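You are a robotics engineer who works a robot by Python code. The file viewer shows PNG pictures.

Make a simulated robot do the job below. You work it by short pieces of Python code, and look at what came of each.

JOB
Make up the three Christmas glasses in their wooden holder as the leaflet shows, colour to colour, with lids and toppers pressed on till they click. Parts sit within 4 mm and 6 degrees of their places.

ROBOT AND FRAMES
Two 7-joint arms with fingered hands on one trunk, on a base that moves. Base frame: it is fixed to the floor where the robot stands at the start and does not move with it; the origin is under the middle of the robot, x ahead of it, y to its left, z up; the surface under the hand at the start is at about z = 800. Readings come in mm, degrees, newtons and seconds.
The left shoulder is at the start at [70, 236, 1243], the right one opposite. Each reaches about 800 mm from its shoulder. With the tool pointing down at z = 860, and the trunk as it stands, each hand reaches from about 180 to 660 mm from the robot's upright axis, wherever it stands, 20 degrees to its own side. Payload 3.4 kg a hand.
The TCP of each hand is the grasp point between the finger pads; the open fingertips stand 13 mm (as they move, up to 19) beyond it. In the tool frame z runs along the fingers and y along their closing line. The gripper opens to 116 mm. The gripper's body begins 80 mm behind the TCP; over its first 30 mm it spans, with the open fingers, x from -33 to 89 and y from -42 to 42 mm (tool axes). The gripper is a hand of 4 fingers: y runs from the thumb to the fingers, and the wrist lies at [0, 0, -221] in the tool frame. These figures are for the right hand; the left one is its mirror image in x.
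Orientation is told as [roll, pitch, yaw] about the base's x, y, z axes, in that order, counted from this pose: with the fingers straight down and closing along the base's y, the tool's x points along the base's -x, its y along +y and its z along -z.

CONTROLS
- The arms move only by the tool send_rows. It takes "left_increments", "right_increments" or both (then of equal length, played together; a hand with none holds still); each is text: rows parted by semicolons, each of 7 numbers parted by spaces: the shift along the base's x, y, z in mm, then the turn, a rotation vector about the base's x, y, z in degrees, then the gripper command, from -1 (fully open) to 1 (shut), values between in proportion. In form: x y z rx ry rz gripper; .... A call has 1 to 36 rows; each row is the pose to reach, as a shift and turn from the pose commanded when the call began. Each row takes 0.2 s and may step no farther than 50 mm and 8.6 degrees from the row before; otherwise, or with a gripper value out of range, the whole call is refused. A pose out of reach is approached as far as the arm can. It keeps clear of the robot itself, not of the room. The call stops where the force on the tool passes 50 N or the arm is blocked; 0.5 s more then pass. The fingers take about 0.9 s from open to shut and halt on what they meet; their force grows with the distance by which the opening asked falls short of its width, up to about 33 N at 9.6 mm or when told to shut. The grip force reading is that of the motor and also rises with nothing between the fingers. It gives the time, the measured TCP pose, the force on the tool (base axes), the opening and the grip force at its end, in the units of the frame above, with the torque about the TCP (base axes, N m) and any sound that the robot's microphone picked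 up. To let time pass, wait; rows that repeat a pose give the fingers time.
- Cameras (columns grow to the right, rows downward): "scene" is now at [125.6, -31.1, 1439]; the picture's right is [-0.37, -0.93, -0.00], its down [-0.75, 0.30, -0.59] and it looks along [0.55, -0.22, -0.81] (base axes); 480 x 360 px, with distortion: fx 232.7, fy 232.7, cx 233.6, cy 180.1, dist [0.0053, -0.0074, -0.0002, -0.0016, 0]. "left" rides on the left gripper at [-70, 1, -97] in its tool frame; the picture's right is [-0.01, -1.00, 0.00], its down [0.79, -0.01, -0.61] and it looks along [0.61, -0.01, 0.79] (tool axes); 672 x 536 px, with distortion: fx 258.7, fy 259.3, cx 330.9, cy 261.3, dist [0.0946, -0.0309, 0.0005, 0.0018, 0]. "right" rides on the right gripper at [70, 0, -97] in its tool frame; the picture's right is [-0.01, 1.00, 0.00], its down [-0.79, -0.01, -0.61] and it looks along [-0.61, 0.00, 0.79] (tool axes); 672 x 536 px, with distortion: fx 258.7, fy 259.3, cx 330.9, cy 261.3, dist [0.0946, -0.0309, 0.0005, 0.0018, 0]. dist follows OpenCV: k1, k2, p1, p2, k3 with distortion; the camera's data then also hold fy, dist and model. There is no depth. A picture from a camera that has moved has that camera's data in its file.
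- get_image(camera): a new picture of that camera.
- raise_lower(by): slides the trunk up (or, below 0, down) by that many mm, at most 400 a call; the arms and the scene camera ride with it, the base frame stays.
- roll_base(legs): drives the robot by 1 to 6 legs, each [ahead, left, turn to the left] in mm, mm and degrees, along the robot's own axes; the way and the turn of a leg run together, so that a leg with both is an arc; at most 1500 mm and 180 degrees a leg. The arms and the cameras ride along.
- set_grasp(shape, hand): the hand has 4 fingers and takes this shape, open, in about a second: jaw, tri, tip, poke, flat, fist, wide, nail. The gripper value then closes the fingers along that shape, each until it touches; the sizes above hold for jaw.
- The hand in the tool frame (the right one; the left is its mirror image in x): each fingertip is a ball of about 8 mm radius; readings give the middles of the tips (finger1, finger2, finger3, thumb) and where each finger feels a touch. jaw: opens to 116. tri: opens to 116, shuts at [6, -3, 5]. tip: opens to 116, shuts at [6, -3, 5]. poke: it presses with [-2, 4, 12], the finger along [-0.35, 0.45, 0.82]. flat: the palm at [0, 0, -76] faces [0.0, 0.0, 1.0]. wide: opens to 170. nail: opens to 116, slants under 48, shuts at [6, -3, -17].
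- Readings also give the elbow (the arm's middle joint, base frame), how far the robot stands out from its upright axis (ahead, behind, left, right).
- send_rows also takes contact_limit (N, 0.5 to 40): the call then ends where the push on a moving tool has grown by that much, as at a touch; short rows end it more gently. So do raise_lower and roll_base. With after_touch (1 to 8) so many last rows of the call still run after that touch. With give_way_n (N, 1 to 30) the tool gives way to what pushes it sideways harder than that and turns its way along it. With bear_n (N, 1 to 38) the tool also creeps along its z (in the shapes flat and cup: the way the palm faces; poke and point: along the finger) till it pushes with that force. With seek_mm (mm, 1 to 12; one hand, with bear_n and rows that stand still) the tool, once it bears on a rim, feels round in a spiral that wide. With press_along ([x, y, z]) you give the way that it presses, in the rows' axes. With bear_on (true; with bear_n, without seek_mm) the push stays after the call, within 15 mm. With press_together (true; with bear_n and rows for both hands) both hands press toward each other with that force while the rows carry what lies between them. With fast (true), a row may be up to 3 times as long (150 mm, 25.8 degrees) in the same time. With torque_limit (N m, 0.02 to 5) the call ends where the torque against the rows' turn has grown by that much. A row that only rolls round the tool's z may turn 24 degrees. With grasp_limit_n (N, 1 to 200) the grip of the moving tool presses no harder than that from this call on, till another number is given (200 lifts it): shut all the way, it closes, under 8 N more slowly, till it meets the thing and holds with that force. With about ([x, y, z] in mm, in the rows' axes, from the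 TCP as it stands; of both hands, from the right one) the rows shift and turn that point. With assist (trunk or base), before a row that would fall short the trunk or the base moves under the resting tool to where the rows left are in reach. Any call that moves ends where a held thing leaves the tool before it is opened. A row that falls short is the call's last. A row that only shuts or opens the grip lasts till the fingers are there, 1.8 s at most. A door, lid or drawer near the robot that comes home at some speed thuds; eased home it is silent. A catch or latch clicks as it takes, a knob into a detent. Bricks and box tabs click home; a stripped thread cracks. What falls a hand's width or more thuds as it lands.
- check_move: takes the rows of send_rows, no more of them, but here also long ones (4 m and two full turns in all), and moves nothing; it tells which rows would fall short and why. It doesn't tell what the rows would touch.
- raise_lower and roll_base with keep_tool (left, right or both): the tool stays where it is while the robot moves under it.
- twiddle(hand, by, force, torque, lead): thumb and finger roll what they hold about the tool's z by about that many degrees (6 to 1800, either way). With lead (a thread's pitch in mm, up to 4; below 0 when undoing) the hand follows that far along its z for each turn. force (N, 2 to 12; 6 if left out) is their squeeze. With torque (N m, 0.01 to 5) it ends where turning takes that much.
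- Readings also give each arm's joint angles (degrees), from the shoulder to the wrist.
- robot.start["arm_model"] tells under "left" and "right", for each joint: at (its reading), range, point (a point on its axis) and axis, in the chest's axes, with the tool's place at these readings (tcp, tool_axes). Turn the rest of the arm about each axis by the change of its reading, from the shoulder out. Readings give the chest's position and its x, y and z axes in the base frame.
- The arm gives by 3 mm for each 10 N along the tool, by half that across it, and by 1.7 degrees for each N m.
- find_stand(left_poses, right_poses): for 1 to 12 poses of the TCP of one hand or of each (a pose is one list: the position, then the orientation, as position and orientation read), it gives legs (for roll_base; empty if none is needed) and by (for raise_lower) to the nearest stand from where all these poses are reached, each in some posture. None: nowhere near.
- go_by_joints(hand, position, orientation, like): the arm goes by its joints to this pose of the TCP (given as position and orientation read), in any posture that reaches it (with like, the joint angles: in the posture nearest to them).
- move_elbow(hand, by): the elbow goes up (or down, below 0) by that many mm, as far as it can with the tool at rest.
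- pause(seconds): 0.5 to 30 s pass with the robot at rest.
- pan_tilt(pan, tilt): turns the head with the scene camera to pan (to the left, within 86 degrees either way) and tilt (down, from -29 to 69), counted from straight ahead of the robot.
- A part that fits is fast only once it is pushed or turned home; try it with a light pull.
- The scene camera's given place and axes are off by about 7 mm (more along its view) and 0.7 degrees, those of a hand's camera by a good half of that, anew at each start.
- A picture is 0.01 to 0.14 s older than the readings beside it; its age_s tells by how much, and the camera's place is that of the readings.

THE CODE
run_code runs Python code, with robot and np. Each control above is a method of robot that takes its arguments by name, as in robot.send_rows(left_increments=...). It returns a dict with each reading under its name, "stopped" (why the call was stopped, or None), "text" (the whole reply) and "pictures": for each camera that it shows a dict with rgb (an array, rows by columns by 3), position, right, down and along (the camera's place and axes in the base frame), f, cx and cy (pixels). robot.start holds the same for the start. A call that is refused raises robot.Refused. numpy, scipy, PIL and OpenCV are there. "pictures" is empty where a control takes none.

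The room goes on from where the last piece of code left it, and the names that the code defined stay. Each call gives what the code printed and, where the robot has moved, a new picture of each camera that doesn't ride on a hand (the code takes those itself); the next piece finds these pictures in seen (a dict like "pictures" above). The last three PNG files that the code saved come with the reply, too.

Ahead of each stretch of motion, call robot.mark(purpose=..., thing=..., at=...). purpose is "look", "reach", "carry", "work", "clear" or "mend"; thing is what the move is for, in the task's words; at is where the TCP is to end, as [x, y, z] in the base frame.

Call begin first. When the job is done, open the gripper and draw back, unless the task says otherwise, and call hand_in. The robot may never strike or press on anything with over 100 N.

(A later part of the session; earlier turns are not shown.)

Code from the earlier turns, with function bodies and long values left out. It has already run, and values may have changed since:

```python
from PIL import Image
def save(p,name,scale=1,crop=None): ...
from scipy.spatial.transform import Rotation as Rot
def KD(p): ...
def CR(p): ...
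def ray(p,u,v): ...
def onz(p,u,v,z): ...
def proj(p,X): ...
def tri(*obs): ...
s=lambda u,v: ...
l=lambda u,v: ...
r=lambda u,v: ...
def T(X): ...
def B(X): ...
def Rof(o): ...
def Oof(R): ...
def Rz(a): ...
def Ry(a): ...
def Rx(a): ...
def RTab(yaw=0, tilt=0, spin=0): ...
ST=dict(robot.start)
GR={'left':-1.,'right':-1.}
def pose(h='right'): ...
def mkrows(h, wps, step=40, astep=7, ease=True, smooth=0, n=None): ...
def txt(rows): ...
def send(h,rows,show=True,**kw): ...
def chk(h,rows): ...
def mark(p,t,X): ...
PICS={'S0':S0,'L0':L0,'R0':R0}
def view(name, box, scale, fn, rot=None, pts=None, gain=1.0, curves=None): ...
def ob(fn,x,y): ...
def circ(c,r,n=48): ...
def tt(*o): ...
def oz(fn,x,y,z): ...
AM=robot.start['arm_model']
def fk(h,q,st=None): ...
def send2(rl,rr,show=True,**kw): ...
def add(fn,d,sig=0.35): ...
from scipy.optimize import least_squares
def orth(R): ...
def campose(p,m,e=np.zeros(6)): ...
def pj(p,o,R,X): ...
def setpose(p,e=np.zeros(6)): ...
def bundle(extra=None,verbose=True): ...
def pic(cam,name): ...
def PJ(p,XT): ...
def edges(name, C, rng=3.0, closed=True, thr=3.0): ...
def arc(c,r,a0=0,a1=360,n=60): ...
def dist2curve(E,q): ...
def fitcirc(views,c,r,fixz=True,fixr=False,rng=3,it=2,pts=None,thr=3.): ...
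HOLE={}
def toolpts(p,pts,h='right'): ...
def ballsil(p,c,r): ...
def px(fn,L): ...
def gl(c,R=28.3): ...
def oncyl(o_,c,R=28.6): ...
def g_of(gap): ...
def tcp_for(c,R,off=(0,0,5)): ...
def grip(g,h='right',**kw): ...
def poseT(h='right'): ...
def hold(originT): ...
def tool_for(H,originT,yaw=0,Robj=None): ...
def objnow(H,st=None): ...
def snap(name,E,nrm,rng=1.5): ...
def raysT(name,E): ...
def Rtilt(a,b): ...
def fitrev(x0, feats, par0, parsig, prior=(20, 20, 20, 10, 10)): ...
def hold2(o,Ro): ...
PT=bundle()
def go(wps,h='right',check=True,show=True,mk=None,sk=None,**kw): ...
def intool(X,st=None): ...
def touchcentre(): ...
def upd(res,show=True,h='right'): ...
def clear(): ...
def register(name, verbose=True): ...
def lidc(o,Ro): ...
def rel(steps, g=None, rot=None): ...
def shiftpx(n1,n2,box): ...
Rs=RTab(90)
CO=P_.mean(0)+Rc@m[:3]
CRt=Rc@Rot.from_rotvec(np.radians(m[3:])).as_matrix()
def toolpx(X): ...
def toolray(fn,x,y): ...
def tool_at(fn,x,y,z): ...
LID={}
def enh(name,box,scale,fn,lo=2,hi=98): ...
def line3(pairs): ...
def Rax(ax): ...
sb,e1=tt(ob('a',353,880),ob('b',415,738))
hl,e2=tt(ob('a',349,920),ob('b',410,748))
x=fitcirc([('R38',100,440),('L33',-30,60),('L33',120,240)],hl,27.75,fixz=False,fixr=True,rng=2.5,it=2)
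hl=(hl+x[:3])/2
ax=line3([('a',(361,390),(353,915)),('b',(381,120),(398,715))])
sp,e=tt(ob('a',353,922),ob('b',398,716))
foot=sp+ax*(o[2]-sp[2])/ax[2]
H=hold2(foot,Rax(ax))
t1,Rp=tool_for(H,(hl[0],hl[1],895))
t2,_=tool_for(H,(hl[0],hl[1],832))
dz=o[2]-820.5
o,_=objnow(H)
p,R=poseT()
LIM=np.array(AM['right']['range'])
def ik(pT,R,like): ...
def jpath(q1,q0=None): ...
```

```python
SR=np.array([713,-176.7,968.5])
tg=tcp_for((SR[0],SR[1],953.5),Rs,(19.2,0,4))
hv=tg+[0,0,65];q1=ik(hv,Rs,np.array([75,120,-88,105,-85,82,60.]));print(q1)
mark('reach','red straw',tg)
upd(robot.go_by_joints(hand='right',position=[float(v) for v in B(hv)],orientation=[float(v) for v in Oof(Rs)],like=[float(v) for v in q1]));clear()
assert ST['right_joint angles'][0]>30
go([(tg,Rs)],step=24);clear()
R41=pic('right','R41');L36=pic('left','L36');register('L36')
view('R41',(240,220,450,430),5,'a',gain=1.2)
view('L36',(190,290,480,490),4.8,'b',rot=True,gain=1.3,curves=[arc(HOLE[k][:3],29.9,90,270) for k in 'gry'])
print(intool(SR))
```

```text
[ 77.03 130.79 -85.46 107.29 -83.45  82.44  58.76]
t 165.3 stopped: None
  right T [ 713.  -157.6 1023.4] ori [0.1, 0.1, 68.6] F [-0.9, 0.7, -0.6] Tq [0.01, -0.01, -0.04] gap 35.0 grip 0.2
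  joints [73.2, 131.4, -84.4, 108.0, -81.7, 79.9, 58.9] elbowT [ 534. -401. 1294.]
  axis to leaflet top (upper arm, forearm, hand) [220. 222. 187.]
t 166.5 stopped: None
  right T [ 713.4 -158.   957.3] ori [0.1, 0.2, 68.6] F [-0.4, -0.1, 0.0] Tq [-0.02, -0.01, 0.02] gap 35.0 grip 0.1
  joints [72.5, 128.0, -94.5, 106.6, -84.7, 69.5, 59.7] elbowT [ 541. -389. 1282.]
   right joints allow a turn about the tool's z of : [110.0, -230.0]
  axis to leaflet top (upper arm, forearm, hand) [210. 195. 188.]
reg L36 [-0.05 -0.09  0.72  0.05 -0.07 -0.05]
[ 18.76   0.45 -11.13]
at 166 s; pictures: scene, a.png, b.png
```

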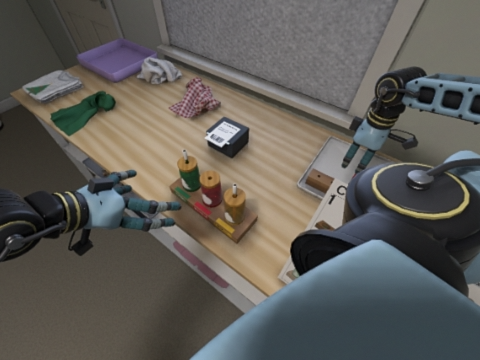

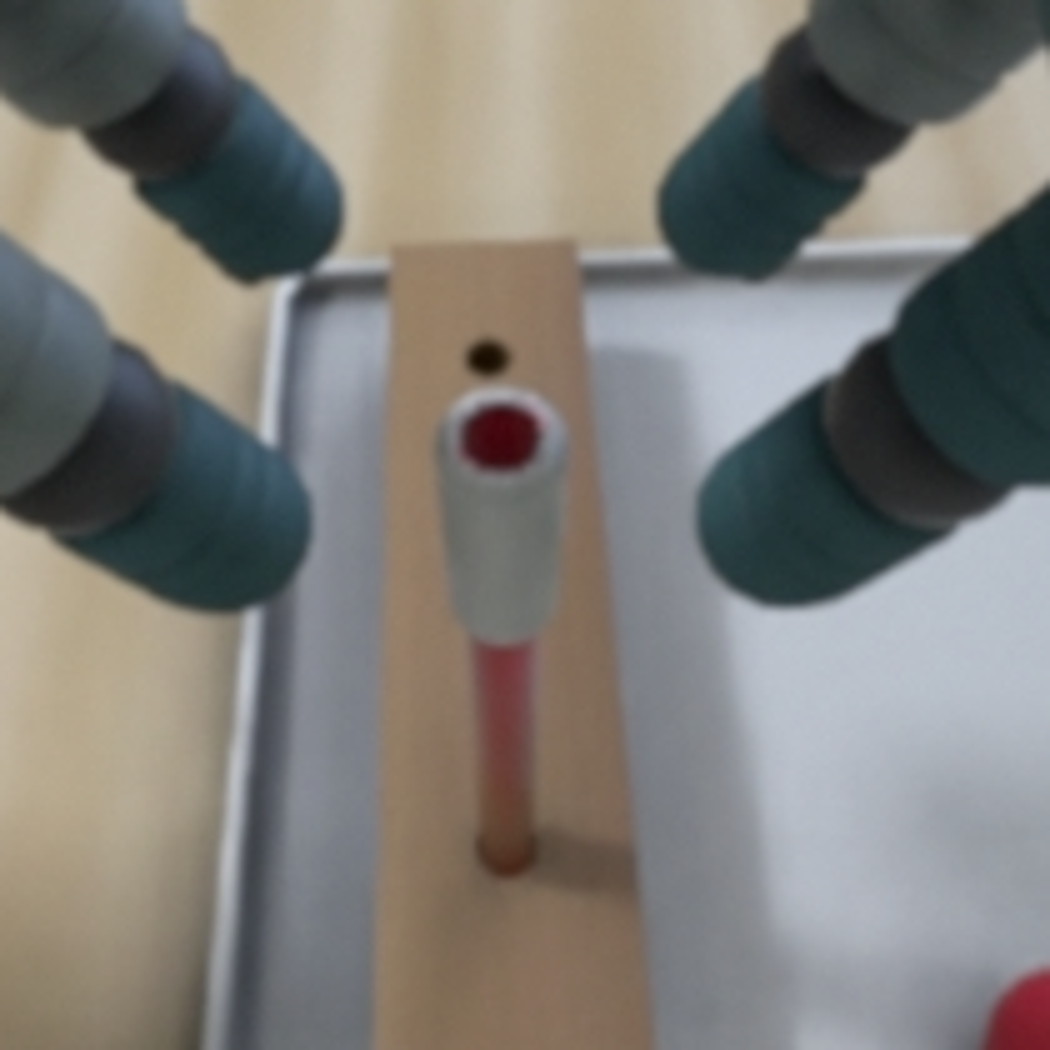

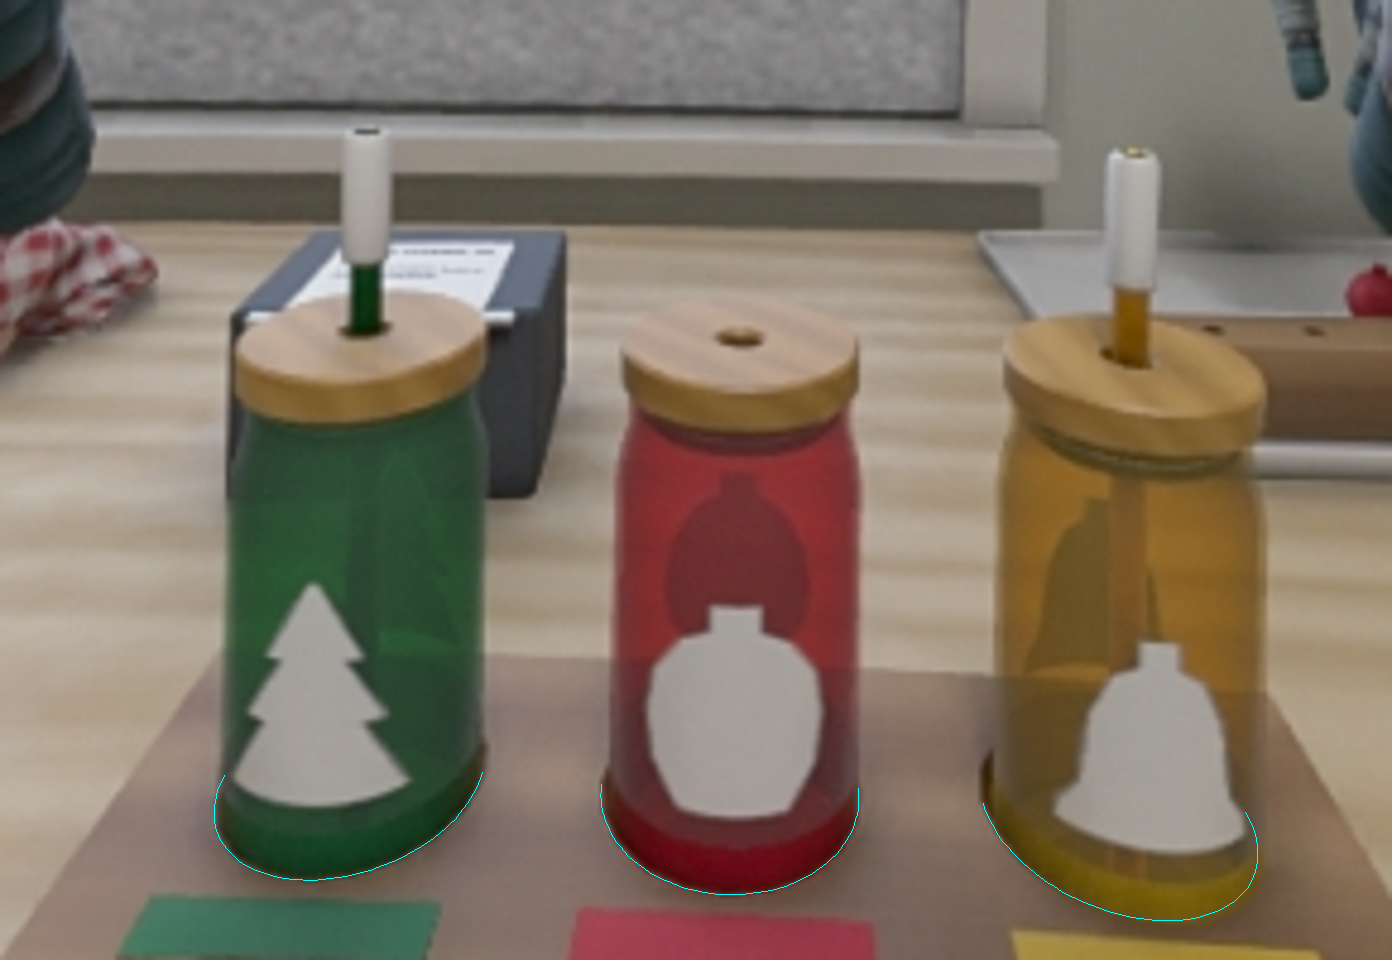

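```python
d=tool_at('a',501,436,-11.2);print(d)
sh=Rof(ST['right_orientation'])@np.array([(d[0]-19.2)*.8,d[1]*.7,0])
send('right',np.array([np.r_[sh,0,0,0,g_of(22)],np.r_[sh,0,0,0,1]]),grasp_limit_n=8)
if not ST.get('right_touch'): grip(1)
assert ST['right_touch'][0] and ST['right_touch'][3]
p,R=poseT();H=hold((712.6,-176.7,803.2))
tp,Rp=tool_for(H,(LID['r'][0],LID['r'][1],947),0)
mark('carry','red straw',tp)
r1=mkrows('right',[(p+[0,0,52],None)],step=14,ease=False)
rows=mkrows('right',[(p+[0,0,52],None),(p+[-5,15,110],None),((660,10,1115),None),((540,135,1118),None),(tp+[25,0,14],Rp),(tp,None)],step=36,smooth=.7)
rows=np.vstack([r1,rows[np.linalg.norm(rows[:,:3],axis=1)>70]])
c=chk('right',rows);assert c['text'].startswith('every')
send('right',rows);clear()
R42=pic('right','R42');L37=pic('left','L37');register('L37');register('R42')
o,Ro=objnow(H);print(o)
view('L37',(275,170,415,400),5,'a',rot=True,gain=1.3)
view('R42',(280,290,400,460),6.5,'b',gain=1.2)
```

```text
[ 18.7    0.07 -11.2 ]
t 168.7 stopped: None
  right T [ 712.1 -156.9  957.6] ori [0.0, 0.2, 68.6] F [1.6, 0.5, 0.2] Tq [0.04, -0.02, 0.02] gap 3.3 grip 8.2
  joints [72.4, 127.9, -94.4, 106.7, -84.7, 69.5, 59.9] elbowT [ 542. -387. 1283.]
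   right_touch : [[19.5, 5.8, 5.3], None, None, [19.9, -4.7, 4.0]]
   right joints allow a turn about the tool's z of : [110.0, -230.0]
every row is in reach
right fingertips at the last pose, as now bent (base frame): [[444.0, -30.0, 1095.0], [464.0, 3.0, 1096.0], [475.0, -1.0, 1096.0], [465.0, -38.0, 1096.0]]
t 173.0 stopped: None
  right T [ 434.3  152.9 1098.6] ori [-0.1, 0.1, 68.5] F [-0.7, -0.6, 0.0] Tq [0.02, 0.0, 0.02] gap 3.3 grip 8.1
  joints [77.4, 61.9, -61.4, 106.7, -90.9, 108.6, 125.6] elbowT [ 578. -105. 1227.]
   right_touch : [[19.9, 5.4, 4.5], None, None, [20.9, -5.4, 3.2]]
   right joints allow a turn about the tool's z of : [40.0, -290.0]
  axis to leaflet top (upper arm, forearm, hand) [165. 173. 307.]
reg L37 [-0.04 -0.11  0.49  0.05 -0.06 -0.05]
reg R42 [-0.15  0.22  0.54 -0.09 -0.16  0.02]
[434.95 133.33 944.17]
at 173 s; pictures: scene, a.png, b.png
```

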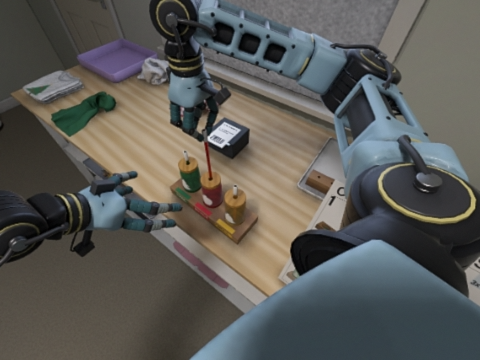

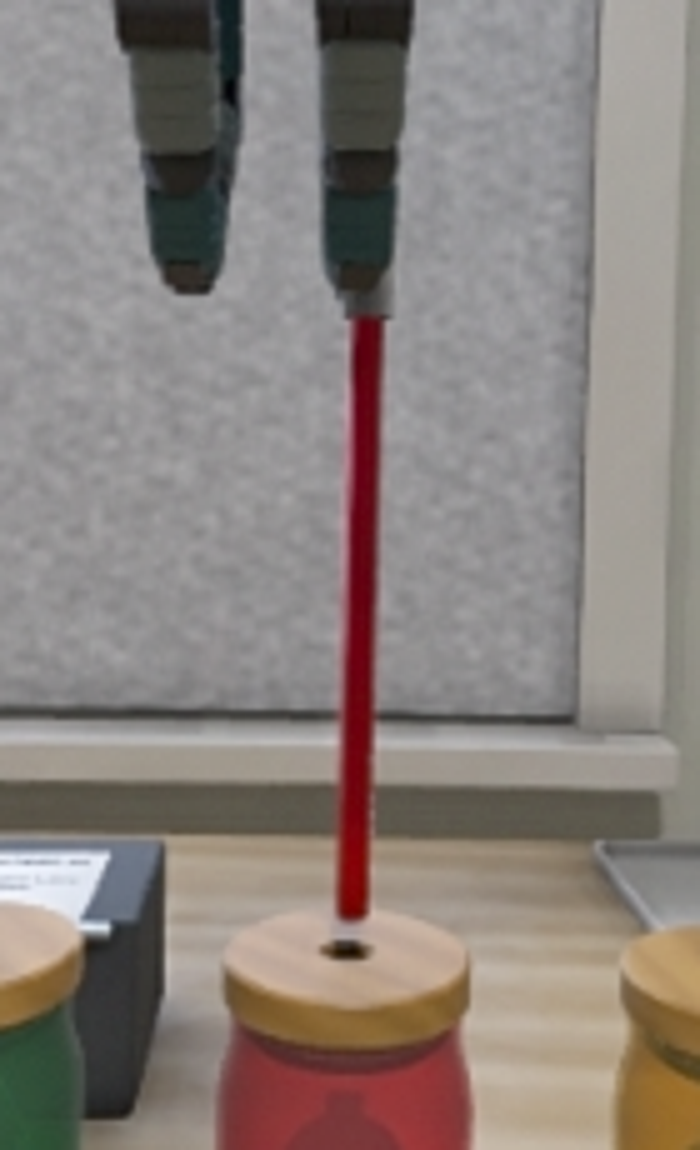

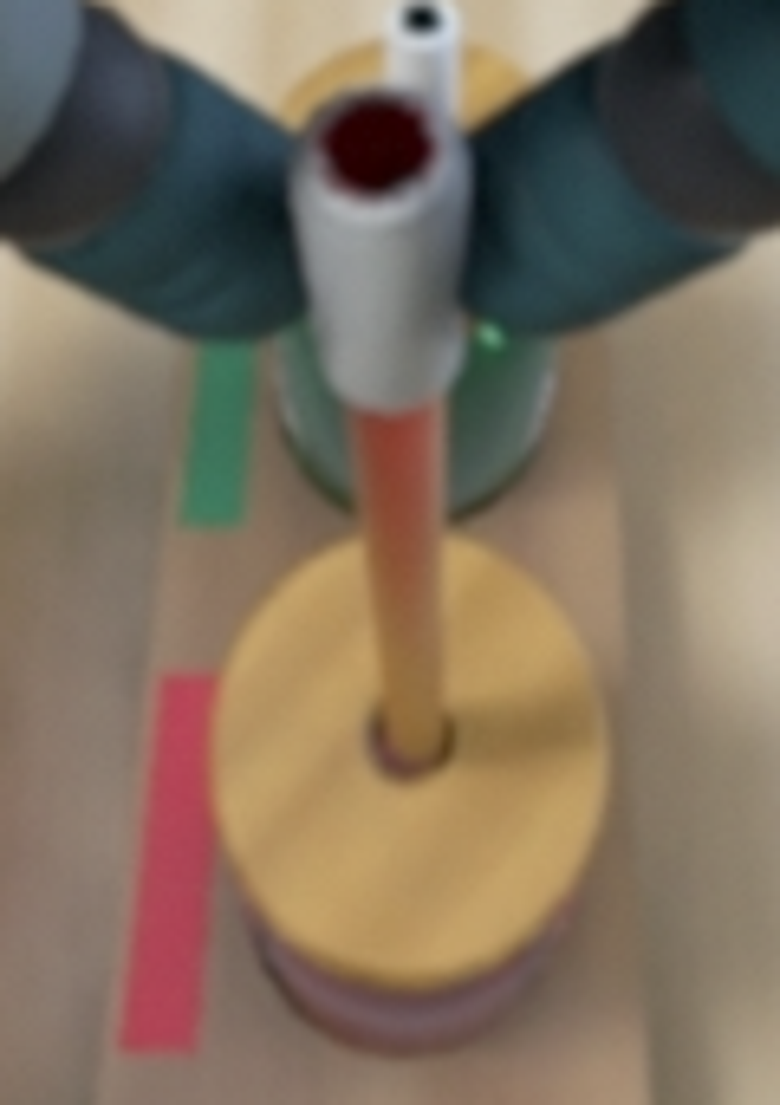

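```python
sb,e1=tt(ob('a',352,916),ob('b',416,733));hl,e2=tt(ob('a',346,949),ob('b',411,738))
ax=line3([('a',(368,325),(352,910)),('b',(378,144),(416,733))]);print(sb,e1,hl,e2,np.degrees(ax[:2]))
x=fitcirc([('R42',100,440),('L37',120,240)],hl,27.75,fixz=False,fixr=True,rng=2.5,it=2)
hl=(hl+x[:3])/2;print((hl-sb)[:2]);assert np.hypot(*(hl-sb)[:2])<4
ax2=np.r_[ax[:2]*.7,1];ax2/=np.linalg.norm(ax2)
H=hold2(sb,Rax(ax2))
t1,Rp=tool_for(H,(hl[0],hl[1],942));t2,_=tool_for(H,(hl[0],hl[1],922))
go([(t1,Rp),(t2,None)],step=4.5,astep=.7,ease=False,mk=('carry','red straw'),sk=dict(contact_limit=2))
R43=pic('right','R43');L38=pic('left','L38');register('L38');register('R43')
view('L38',(275,170,415,400),5,'a',rot=True,gain=1.3)
view('R43',(280,290,400,460),6.5,'b',gain=1.2)
```

```text
[437.45 131.99 945.89] [0.06 0.06] [436.86 133.05 938.56] [0.14 0.14] [-1.46 -0.57]
circle [436.68 133.12 938.07  27.75] n [58, 53] med 0.19
[-0.68  1.1 ]
t 175.0 stopped: None
  right T [ 439.9  154.3 1076.4] ori [1.0, 0.3, 68.4] F [0.0, 0.2, -0.4] Tq [0.02, -0.02, -0.01] gap 3.3 grip 8.2
  joints [74.6, 63.0, -62.2, 106.3, -92.1, 105.1, 123.9] elbowT [ 579. -107. 1220.]
   right_touch : [[19.7, 6.3, 5.0], None, None, [20.2, -4.6, 4.4]]
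   right joints allow a turn about the tool's z of : [40.0, -290.0]
reg L38 [-0.02 -0.12  0.72  0.06 -0.07 -0.06]
reg R43 [-0.02 -0.52  1.84  0.1  -0.02  0.02]
at 175 s; pictures: scene, a.png, b.png
```

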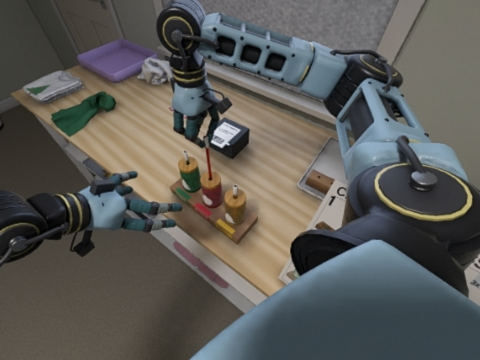

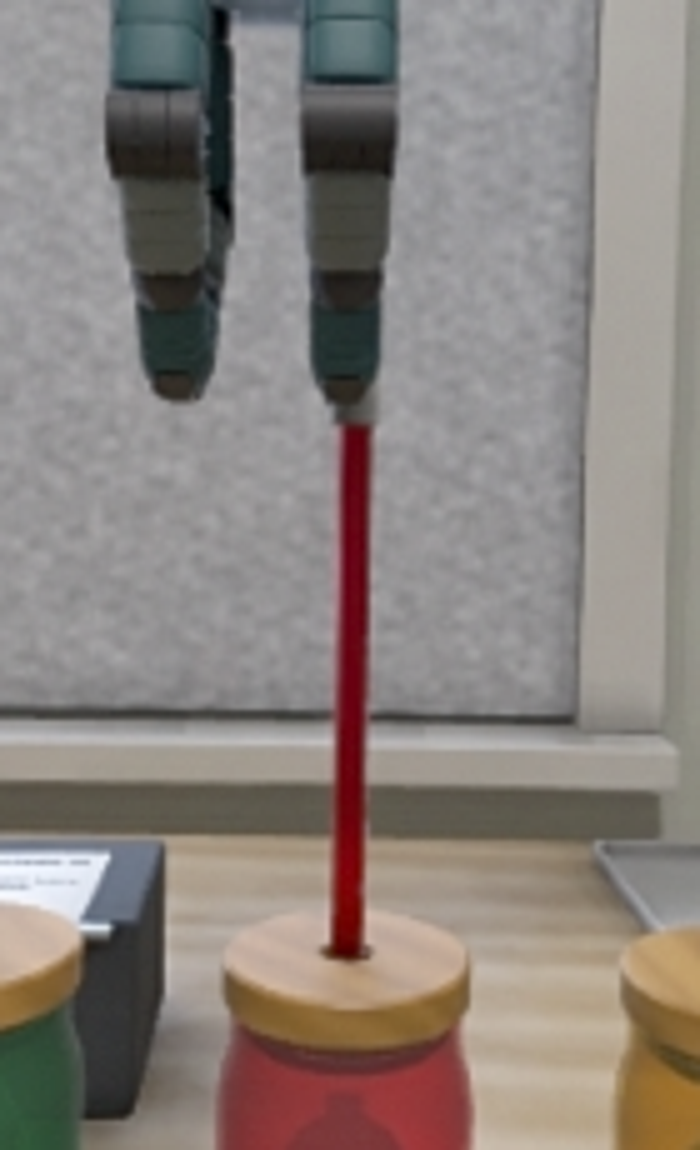

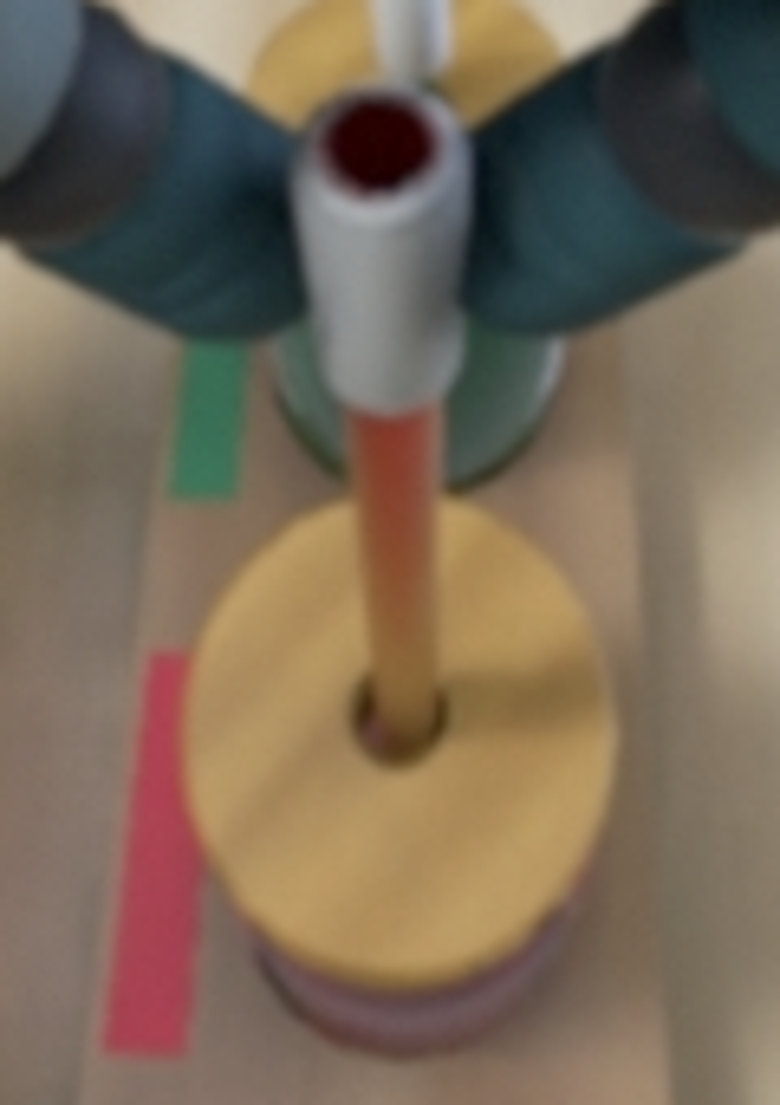

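```python
ax=line3([('a',(355,430),(347,945)),('b',(381,143),(406,715))]);sp,e=tt(ob('a',347,950),ob('b',406,715));print(np.degrees(ax[:2]),sp,e)
d=(hl-sp)[:2]-ax[:2]*60;print(d)
zf=ST['right_position'][2]-975.0
mark('carry','red straw',T(ST['right_position'])+[d[0],d[1],-zf])
send('right',rel([(d[0]*f,d[1]*f,-z) for f,z in((.4,10),(.8,30),(1,52),(1,74),(1,zf-10))]))
zf=ST['right_position'][2]-974.5
send('right',rel([(0,0,-z) for z in np.linspace(0,zf,5)[1:]]),contact_limit=1.5)
R44=pic('right','R44');L39=pic('left','L39')
view('R44',(280,290,400,460),4,'b',gain=1.2)
def tile(items,fn):
    ims=[]
    for it in items: view(*it,'x',gain=1.4,rot=True);ims.append(Image.open('x.png').copy())
    W=sum(i.width for i in ims);Hh=max(i.height for i in ims);o_=Image.new('RGB',(W,Hh));x_=0
    for i in ims: o_.paste(i,(x_,0));x_+=i.width
    o_.save(fn+'.png')
tile([('L25',(520,355,550,390),14),('R21',(298,192,342,248),10),('R21',(388,158,432,212),10)],'a')
tile([('R24',(600,265,672,330),7),('R14',(385,278,445,338),7),('L25',(508,325,545,355),12)],'c')
```

```text
[0.11 0.04] [437.52 133.11 938.3 ] [0.14 0.14]
[-0.87 -0.06]
t 176.5 stopped: None
  right T [439.2 156.2 985.7] ori [1.0, 0.3, 68.4] F [-0.1, 0.0, -0.3] Tq [0.01, 0.0, 0.01] gap 3.5 grip 7.8
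  joints [64.8, 63.8, -66.7, 106.5, -99.5, 93.1, 122.7] elbowT [ 580. -115. 1194.]
   right_touch : [[19.9, 5.0, 4.2], None, None, [20.6, -4.4, 4.0]]
   right joints allow a turn about the tool's z of : [50.0, -290.0]
t 177.7 stopped: None
  right T [438.2 155.1 973.5] ori [1.0, 0.3, 68.4] F [-0.4, 0.1, -0.1] Tq [0.02, -0.02, -0.01] gap 3.5 grip 8.3
  joints [63.7, 63.7, -67.3, 106.3, -100.5, 91.7, 122.7] elbowT [ 578. -118. 1190.]
   right_touch : [[20.4, 4.6, 4.2], None, None, [19.8, -4.7, 4.0]]
   right joints allow a turn about the tool's z of : [50.0, -290.0]
at 178 s; pictures: scene, a.png, x.png, c.png
```

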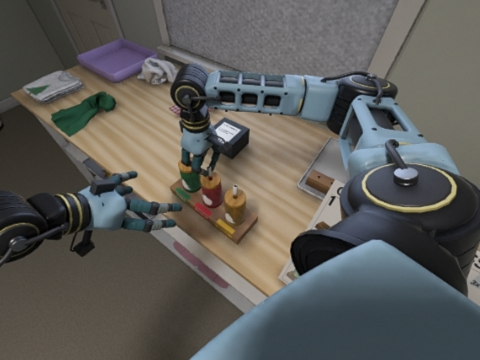

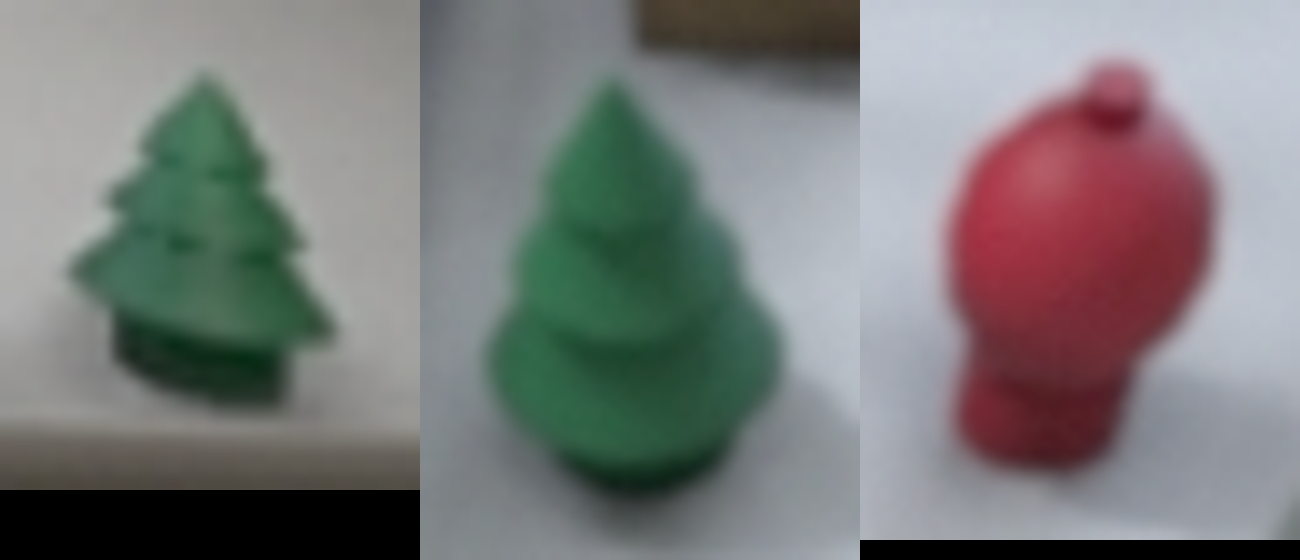

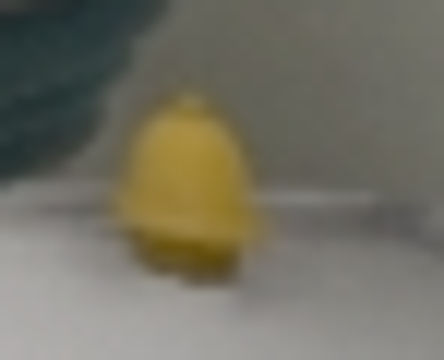

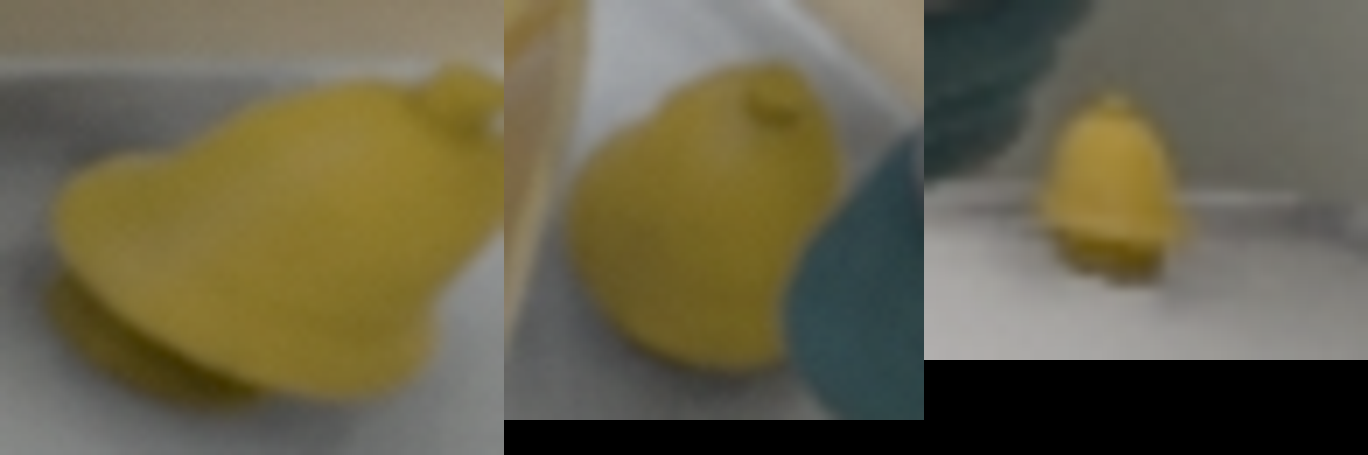

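```python
view('R14',(385,278,445,338),7,'x');b1=ob('x',775-504,97);view('R24',(600,265,672,330),7,'x');b2=ob('x',465,85);view('L25',(508,325,545,355),12,'x',rot=True);b3=ob('x',190,97)
view('R13',None,2,'x');b4=ob('x',816,688);view('R3',None,2,'x');b5=ob('x',972,972)
BELL,e=tt(b1,b3,b4,b5);print(BELL,e)
def prof(c,P): return [circ((c[0],c[1],803.5+z),r) for z,r in P]
PTREE=[(0,9.5),(12,15.5),(23,12),(33,8.5),(45,.3)];PBAUB=[(0,9.5),(26,14.3),(42.4,3.7)];PBELL=[(0,9.5),(11,15.5),(22,11),(32,9),(42,3.3)]
ims=[]
for n,box,sc,cv in [('R21',(298,192,342,248),8,prof(PT['tree'],PTREE)),('R21',(388,158,432,212),8,prof(PT['baub'],PBAUB)),('R24',(600,265,672,330),7,prof(BELL,PBELL))]:
    view(n,box,sc,'x',gain=1.4,curves=cv);ims.append(Image.open('x.png').copy())
o_=Image.new('RGB',(sum(i.width for i in ims),460));x_=0
for i in ims: o_.paste(i,(x_,0));x_+=i.width
o_.save('a.png')
view('R44',(280,290,400,460),4,'b',gain=1.2);view('L39',(275,280,415,490),4,'c',rot=True,gain=1.4)
```

```text
[ 933.56 -408.53  845.5 ] [0.92 1.37 1.01 0.59]
at 178 s; pictures: a.png, b.png, c.png
```

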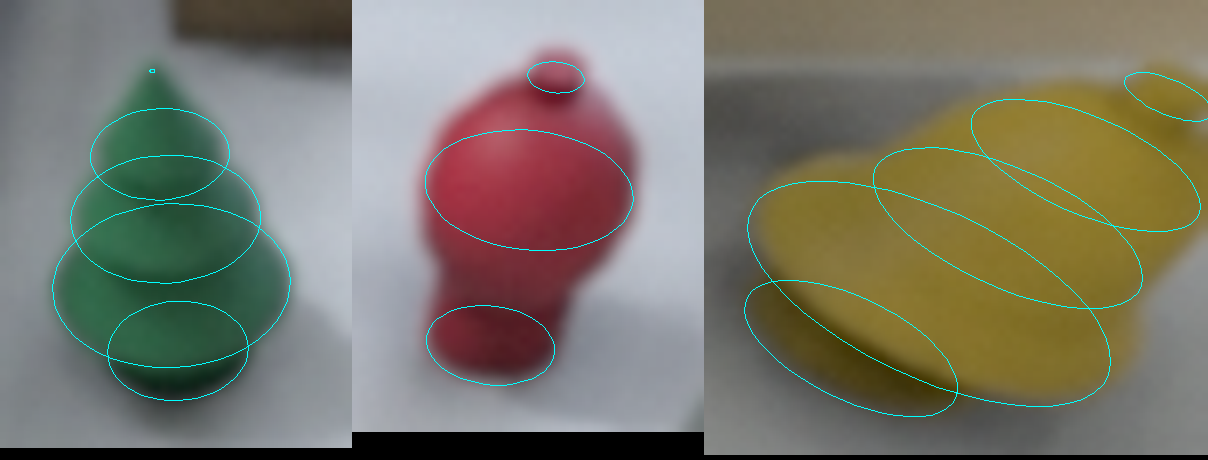

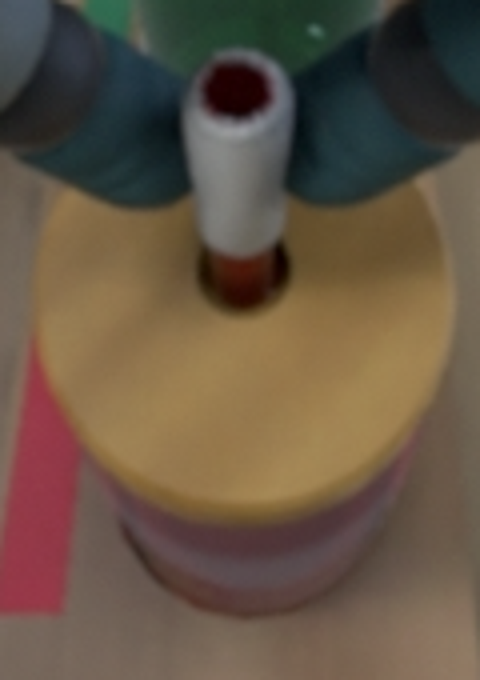

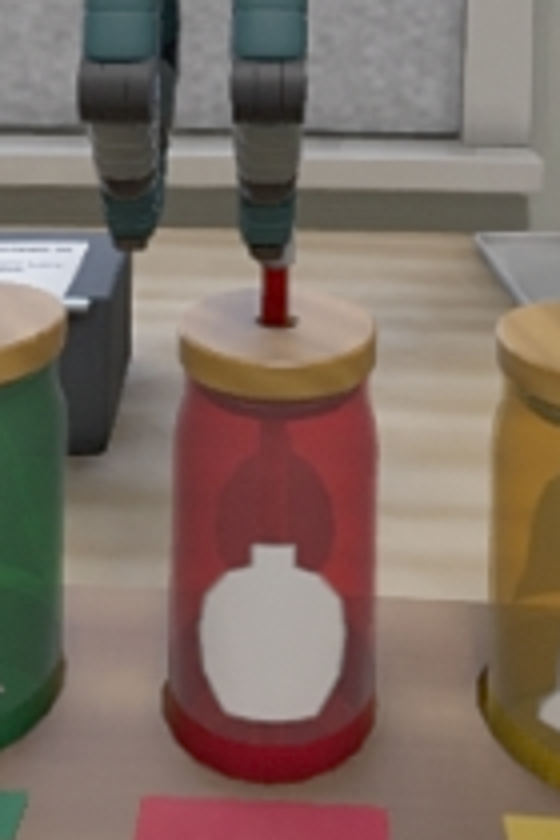

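```python
mark('clear','red straw',T(ST['right_position'])+[0,0,50])
grip(g_of(34),show=False)
p,R=poseT()
BAUB=np.array([799.2,-206.5,803.5])
tg=tcp_for(BAUB+[0,0,26.5],Rs,(19.2,0,4.3))
go([(p+[0,0,42],None,None),((520,130,1045),Rs,g_of(46)),((720,-80,1020),None),(tg+[-5,8,110],None),(tg+[0,0,55],None)],step=40,smooth=.7,mk=('reach','red bauble topper'));clear()
R45=pic('right','R45');L40=pic('left','L40');register('L40')
view('R45',(240,260,450,470),5,'a',gain=1.2,curves=prof(BAUB,PBAUB))
view('L40',(190,290,480,490),4.8,'b',rot=True,gain=1.3,curves=[arc(HOLE[k][:3],29.9,90,270) for k in 'gry'])
```

```text
t 183.5 stopped: None
  right T [ 799.5 -188.3  889.1] ori [-0.2, 0.2, 68.8] F [-0.1, -0.7, -1.0] Tq [-0.01, -0.02, 0.01] gap 46.1 grip 0.1
  joints [67.3, 114.1, -104.7, 78.6, -71.9, 57.7, 40.4] elbowT [ 579. -340. 1266.]
   right joints allow a turn about the tool's z of : [130.0, -210.0]
  axis to leaflet top (upper arm, forearm, hand) [192. 193. 271.]
reg L40 [ 0.   -0.07  0.73  0.05 -0.08 -0.06]
at 183 s; pictures: scene, a.png, b.png
```

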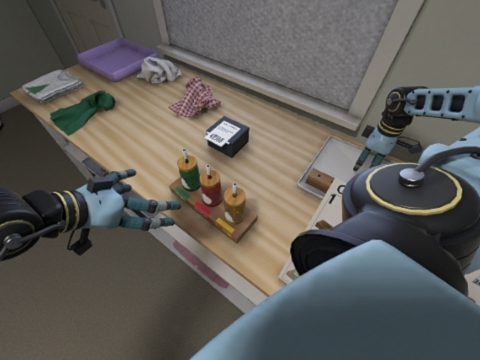

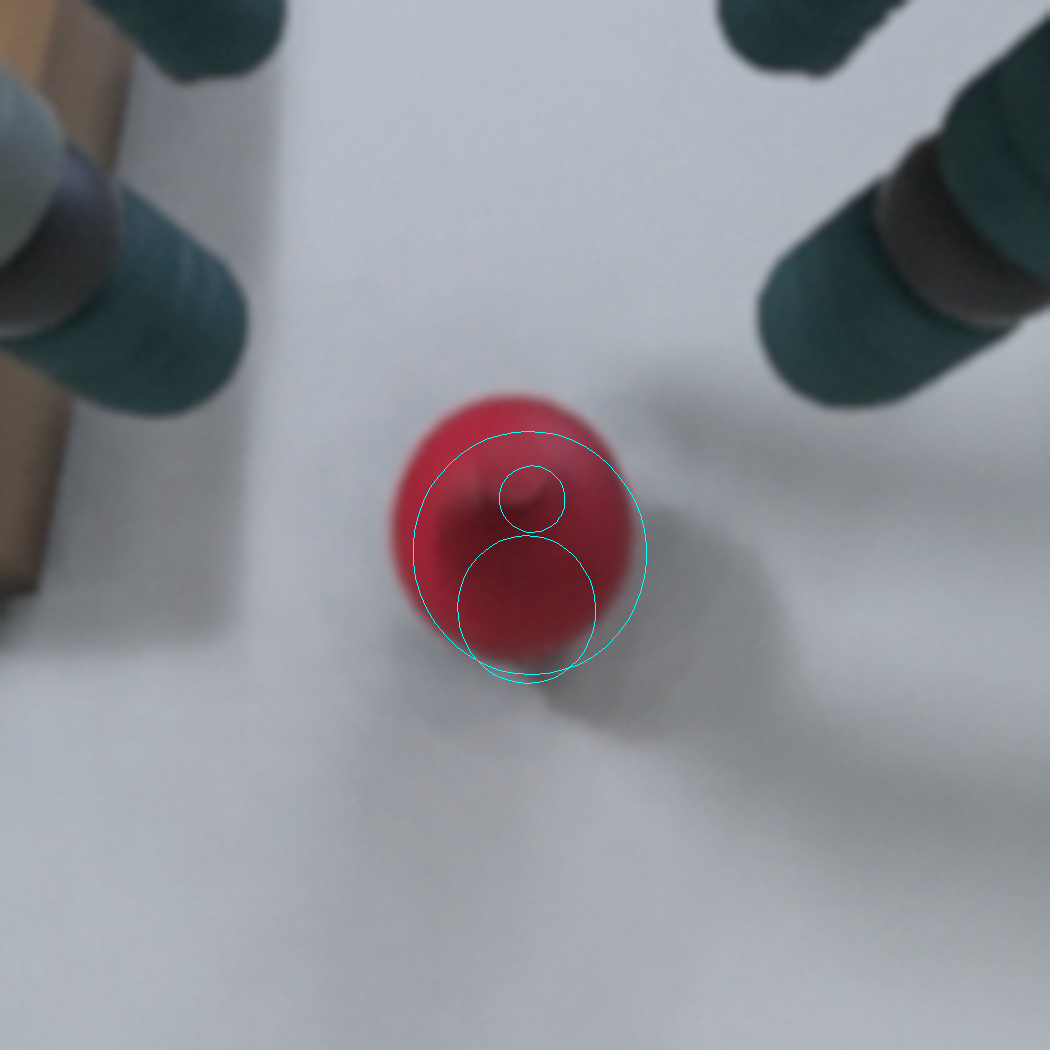

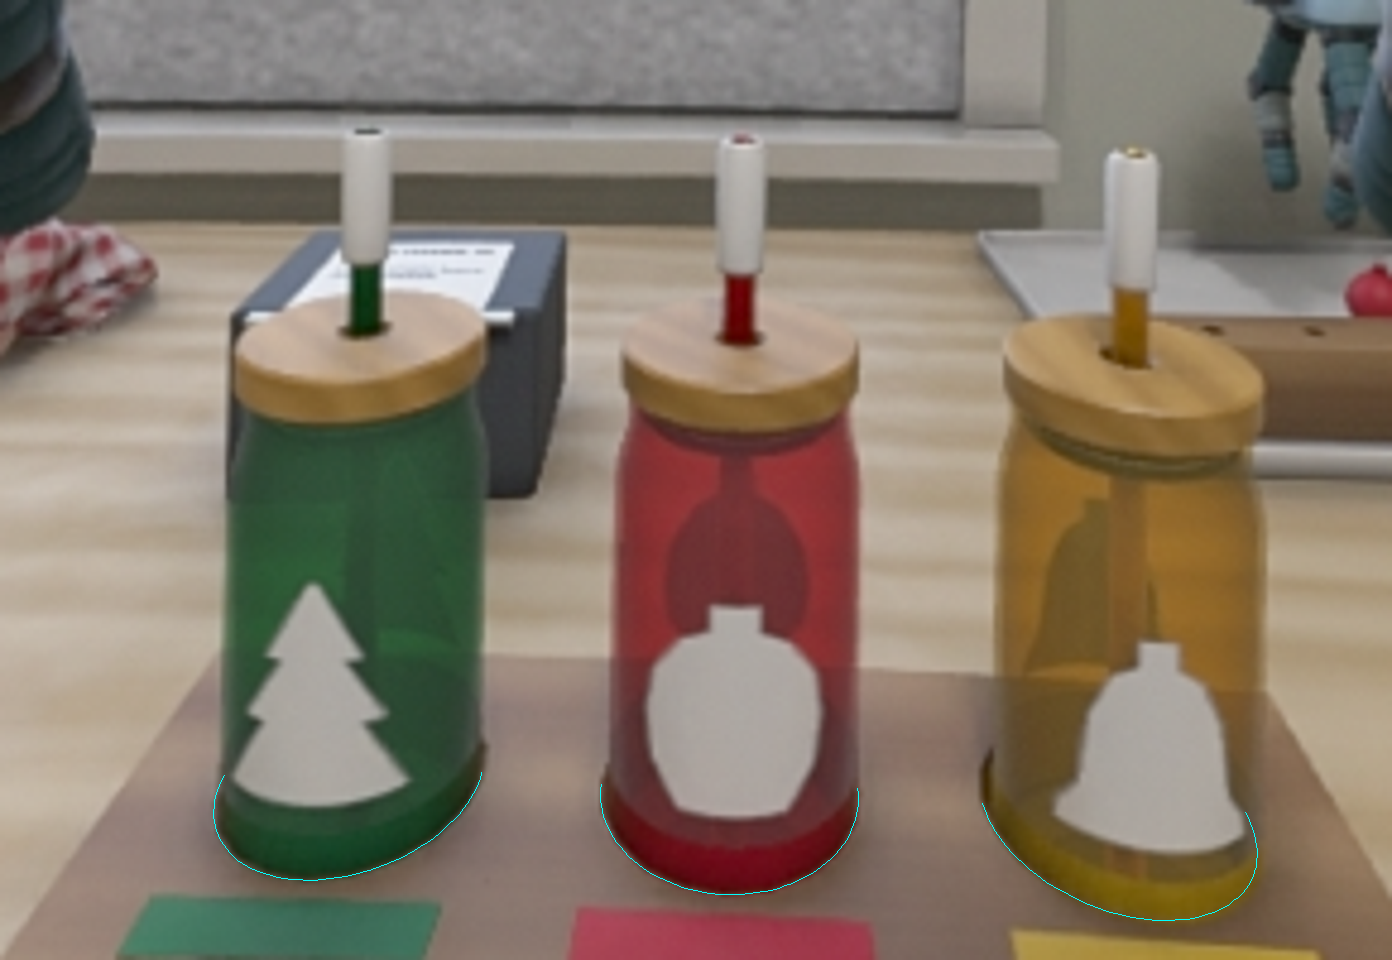

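```python
def fitsph(views,c,r,fixr=False,fixz=False,it=3,rng=5):
    x=np.r_[c,r].astype(float);x0=x.copy()
    for _ in range(it):
        Es=[(n,edges(n,ballsil(PICS[n],x[:3],x[3]),rng,thr=8)) for n in views]
        def f(y): return np.concatenate([dist2curve(E,PJ(PICS[n],ballsil(PICS[n],y[:3],y[3]))) for n,E in Es if len(E)]+[[(y[3]-x0[3])*(100 if fixr else .01),(y[2]-x0[2])*(100 if fixz else .01)]])
        sol=least_squares(f,x,loss='cauchy',f_scale=.4);x=sol.x;rng=max(2,rng*.6)
    print('sphere',x.round(2),[len(E) for n,E in Es],np.median(np.abs(sol.fun)).round(2));return x
xs=fitsph(['R3','R9','R17','R21','R10','L25','R1'],(799.2,-206.5,830),14.4)
for n in ['R3','R9','R17','R21','R10','R45']: x=fitsph([n],xs[:3] if n!='R45' else (797.2,-203.5,xs[2]),xs[3],fixz=True)
def to_tool(name,X):
    p=PICS[name];return CO+CRt@(CR(p).T@(B(X)-p['position']))
print(to_tool('R45',x[:3]),intool(xs[:3]))
```

```text
sphere [ 798.72 -206.63  828.77   15.1 ] [36, 32, 24, 34, 39, 27, 33] 0.42
sphere [ 799.04 -206.11  828.77   14.87] [37] 0.14
sphere [ 799.3  -205.5   828.77   14.94] [35] 0.12
sphere [ 797.69 -206.94  828.77   14.87] [29] 0.11
sphere [ 799.26 -206.32  828.77   14.82] [33] 0.15
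sphere [ 798.55 -206.88  828.77   15.05] [39] 0.24
sphere [ 797.09 -203.57  828.77   15.03] [38] 0.1
[17.65 -1.07 60.96] [18.07  1.11 60.39]
at 183 s; pictures: none, as the robot has not moved
```

```python
Rt=Rof(ST['right_orientation']);sh=Rt@np.array([-1.4,-.8,55.6])
mark('reach','red bauble topper',T(np.array(ST['right_position'])+sh))
send('right',np.array([np.r_[sh*f,0,0,0,GR['right']] for f in (.2,.55,.85,1)]));clear()
R46=pic('right','R46');x=fitsph(['R46'],xs[:3],14.93,fixr=True,rng=8,it=4);d=to_tool('R46',x[:3]);print(d,intool(xs[:3]),ST['right_fingertips'])
view('R46',(240,220,450,430),5,'a',gain=1.2,curves=[ballsil(R46,x[:3],x[3])])
```

```text
t 184.7 stopped: None
  right T [ 798.8 -186.6  834.6] ori [-0.2, 0.2, 68.7] F [1.0, 0.4, -0.4] Tq [0.02, 0.01, -0.02] gap 46.1 grip 0.0
  joints [72.7, 106.1, -119.2, 71.1, -66.2, 49.3, 37.2] elbowT [ 586. -311. 1247.]
   right joints allow a turn about the tool's z of : [140.0, -210.0]
  axis to leaflet top (upper arm, forearm, hand) [179. 177. 273.]
sphere [ 798.41 -205.69  829.76   14.93] [36] 0.17
[20.44 -0.48  4.02] [20.   0.1  5.9] [[18.6, 30.8, 5.1], [-19.2, 31.0, 4.0], [-18.8, -31.0, 4.1], [18.4, -30.9, 4.7]]
at 185 s; pictures: scene, a.png
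```

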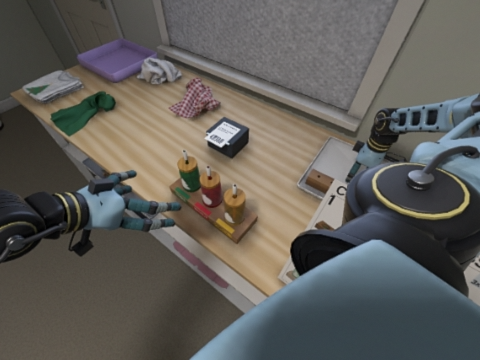

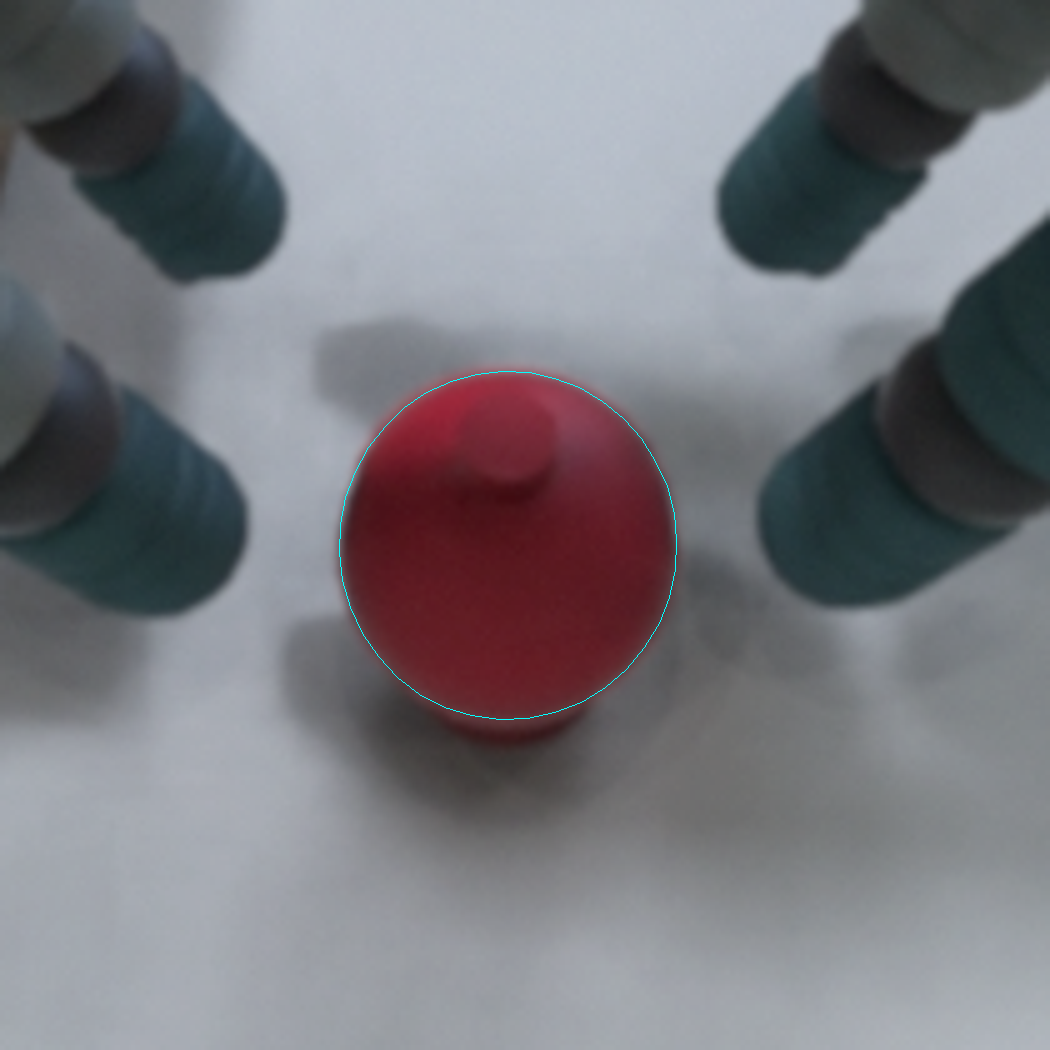

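```python
sh=Rof(ST['right_orientation'])@np.array([.9,-.3,0])
send('right',np.array([np.r_[sh,0,0,0,g_of(40)],np.r_[sh,0,0,0,1]]),grasp_limit_n=10)
if not ST.get('right_touch') or ST['right_finger_force']<7: grip(1)
print(ST['right_fingertips'])
R47=pic('right','R47');x=fitsph(['R47'],x[:3],14.93,fixr=True,rng=4,it=3);d=to_tool('R47',x[:3]);print(d)
view('R47',(240,220,450,430),5,'a',gain=1.2,curves=[ballsil(R47,x[:3],x[3])])
```

```text
t 186.4 stopped: None
  right T [ 798.  -185.5  832.4] ori [-0.3, 0.2, 68.7] F [-0.5, 0.0, 0.0] Tq [-0.01, 0.0, 0.01] gap 23.8 grip 0.3
  joints [72.7, 105.8, -119.5, 70.8, -66.0, 49.0, 37.1] elbowT [ 588. -308. 1246.]
   right_touch : [[18.9, 15.8, 4.5], None, None, [18.3, -14.5, 4.4]]
   right joints allow a turn about the tool's z of : [140.0, -210.0]
t 187.2 stopped: None
  right T [ 798.  -185.4  832.5] ori [-0.3, 0.2, 68.7] F [0.3, 0.5, 0.1] Tq [0.01, -0.02, -0.01] gap 17.4 grip 1.6
  joints [72.7, 105.8, -119.5, 70.8, -66.0, 49.0, 37.1] elbowT [ 588. -308. 1246.]
   left_mean force : [-0.28, 0.22, -0.01]
   right_mean force : [0.11, 0.14, -0.32]
   right_touch : [[18.5, 15.6, 4.1], None, None, [17.7, -14.2, 4.8]]
   right joints allow a turn about the tool's z of : [140.0, -210.0]
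[[18.7, 22.9, 5.1], [-19.7, 6.5, 5.4], [-19.2, -7.0, 5.1], [19.6, -20.6, 5.0]]
sphere [ 797.21 -206.87  831.56   14.93] [35] 0.21
[20.94  0.87  1.98]
at 187 s; pictures: scene, a.png
```

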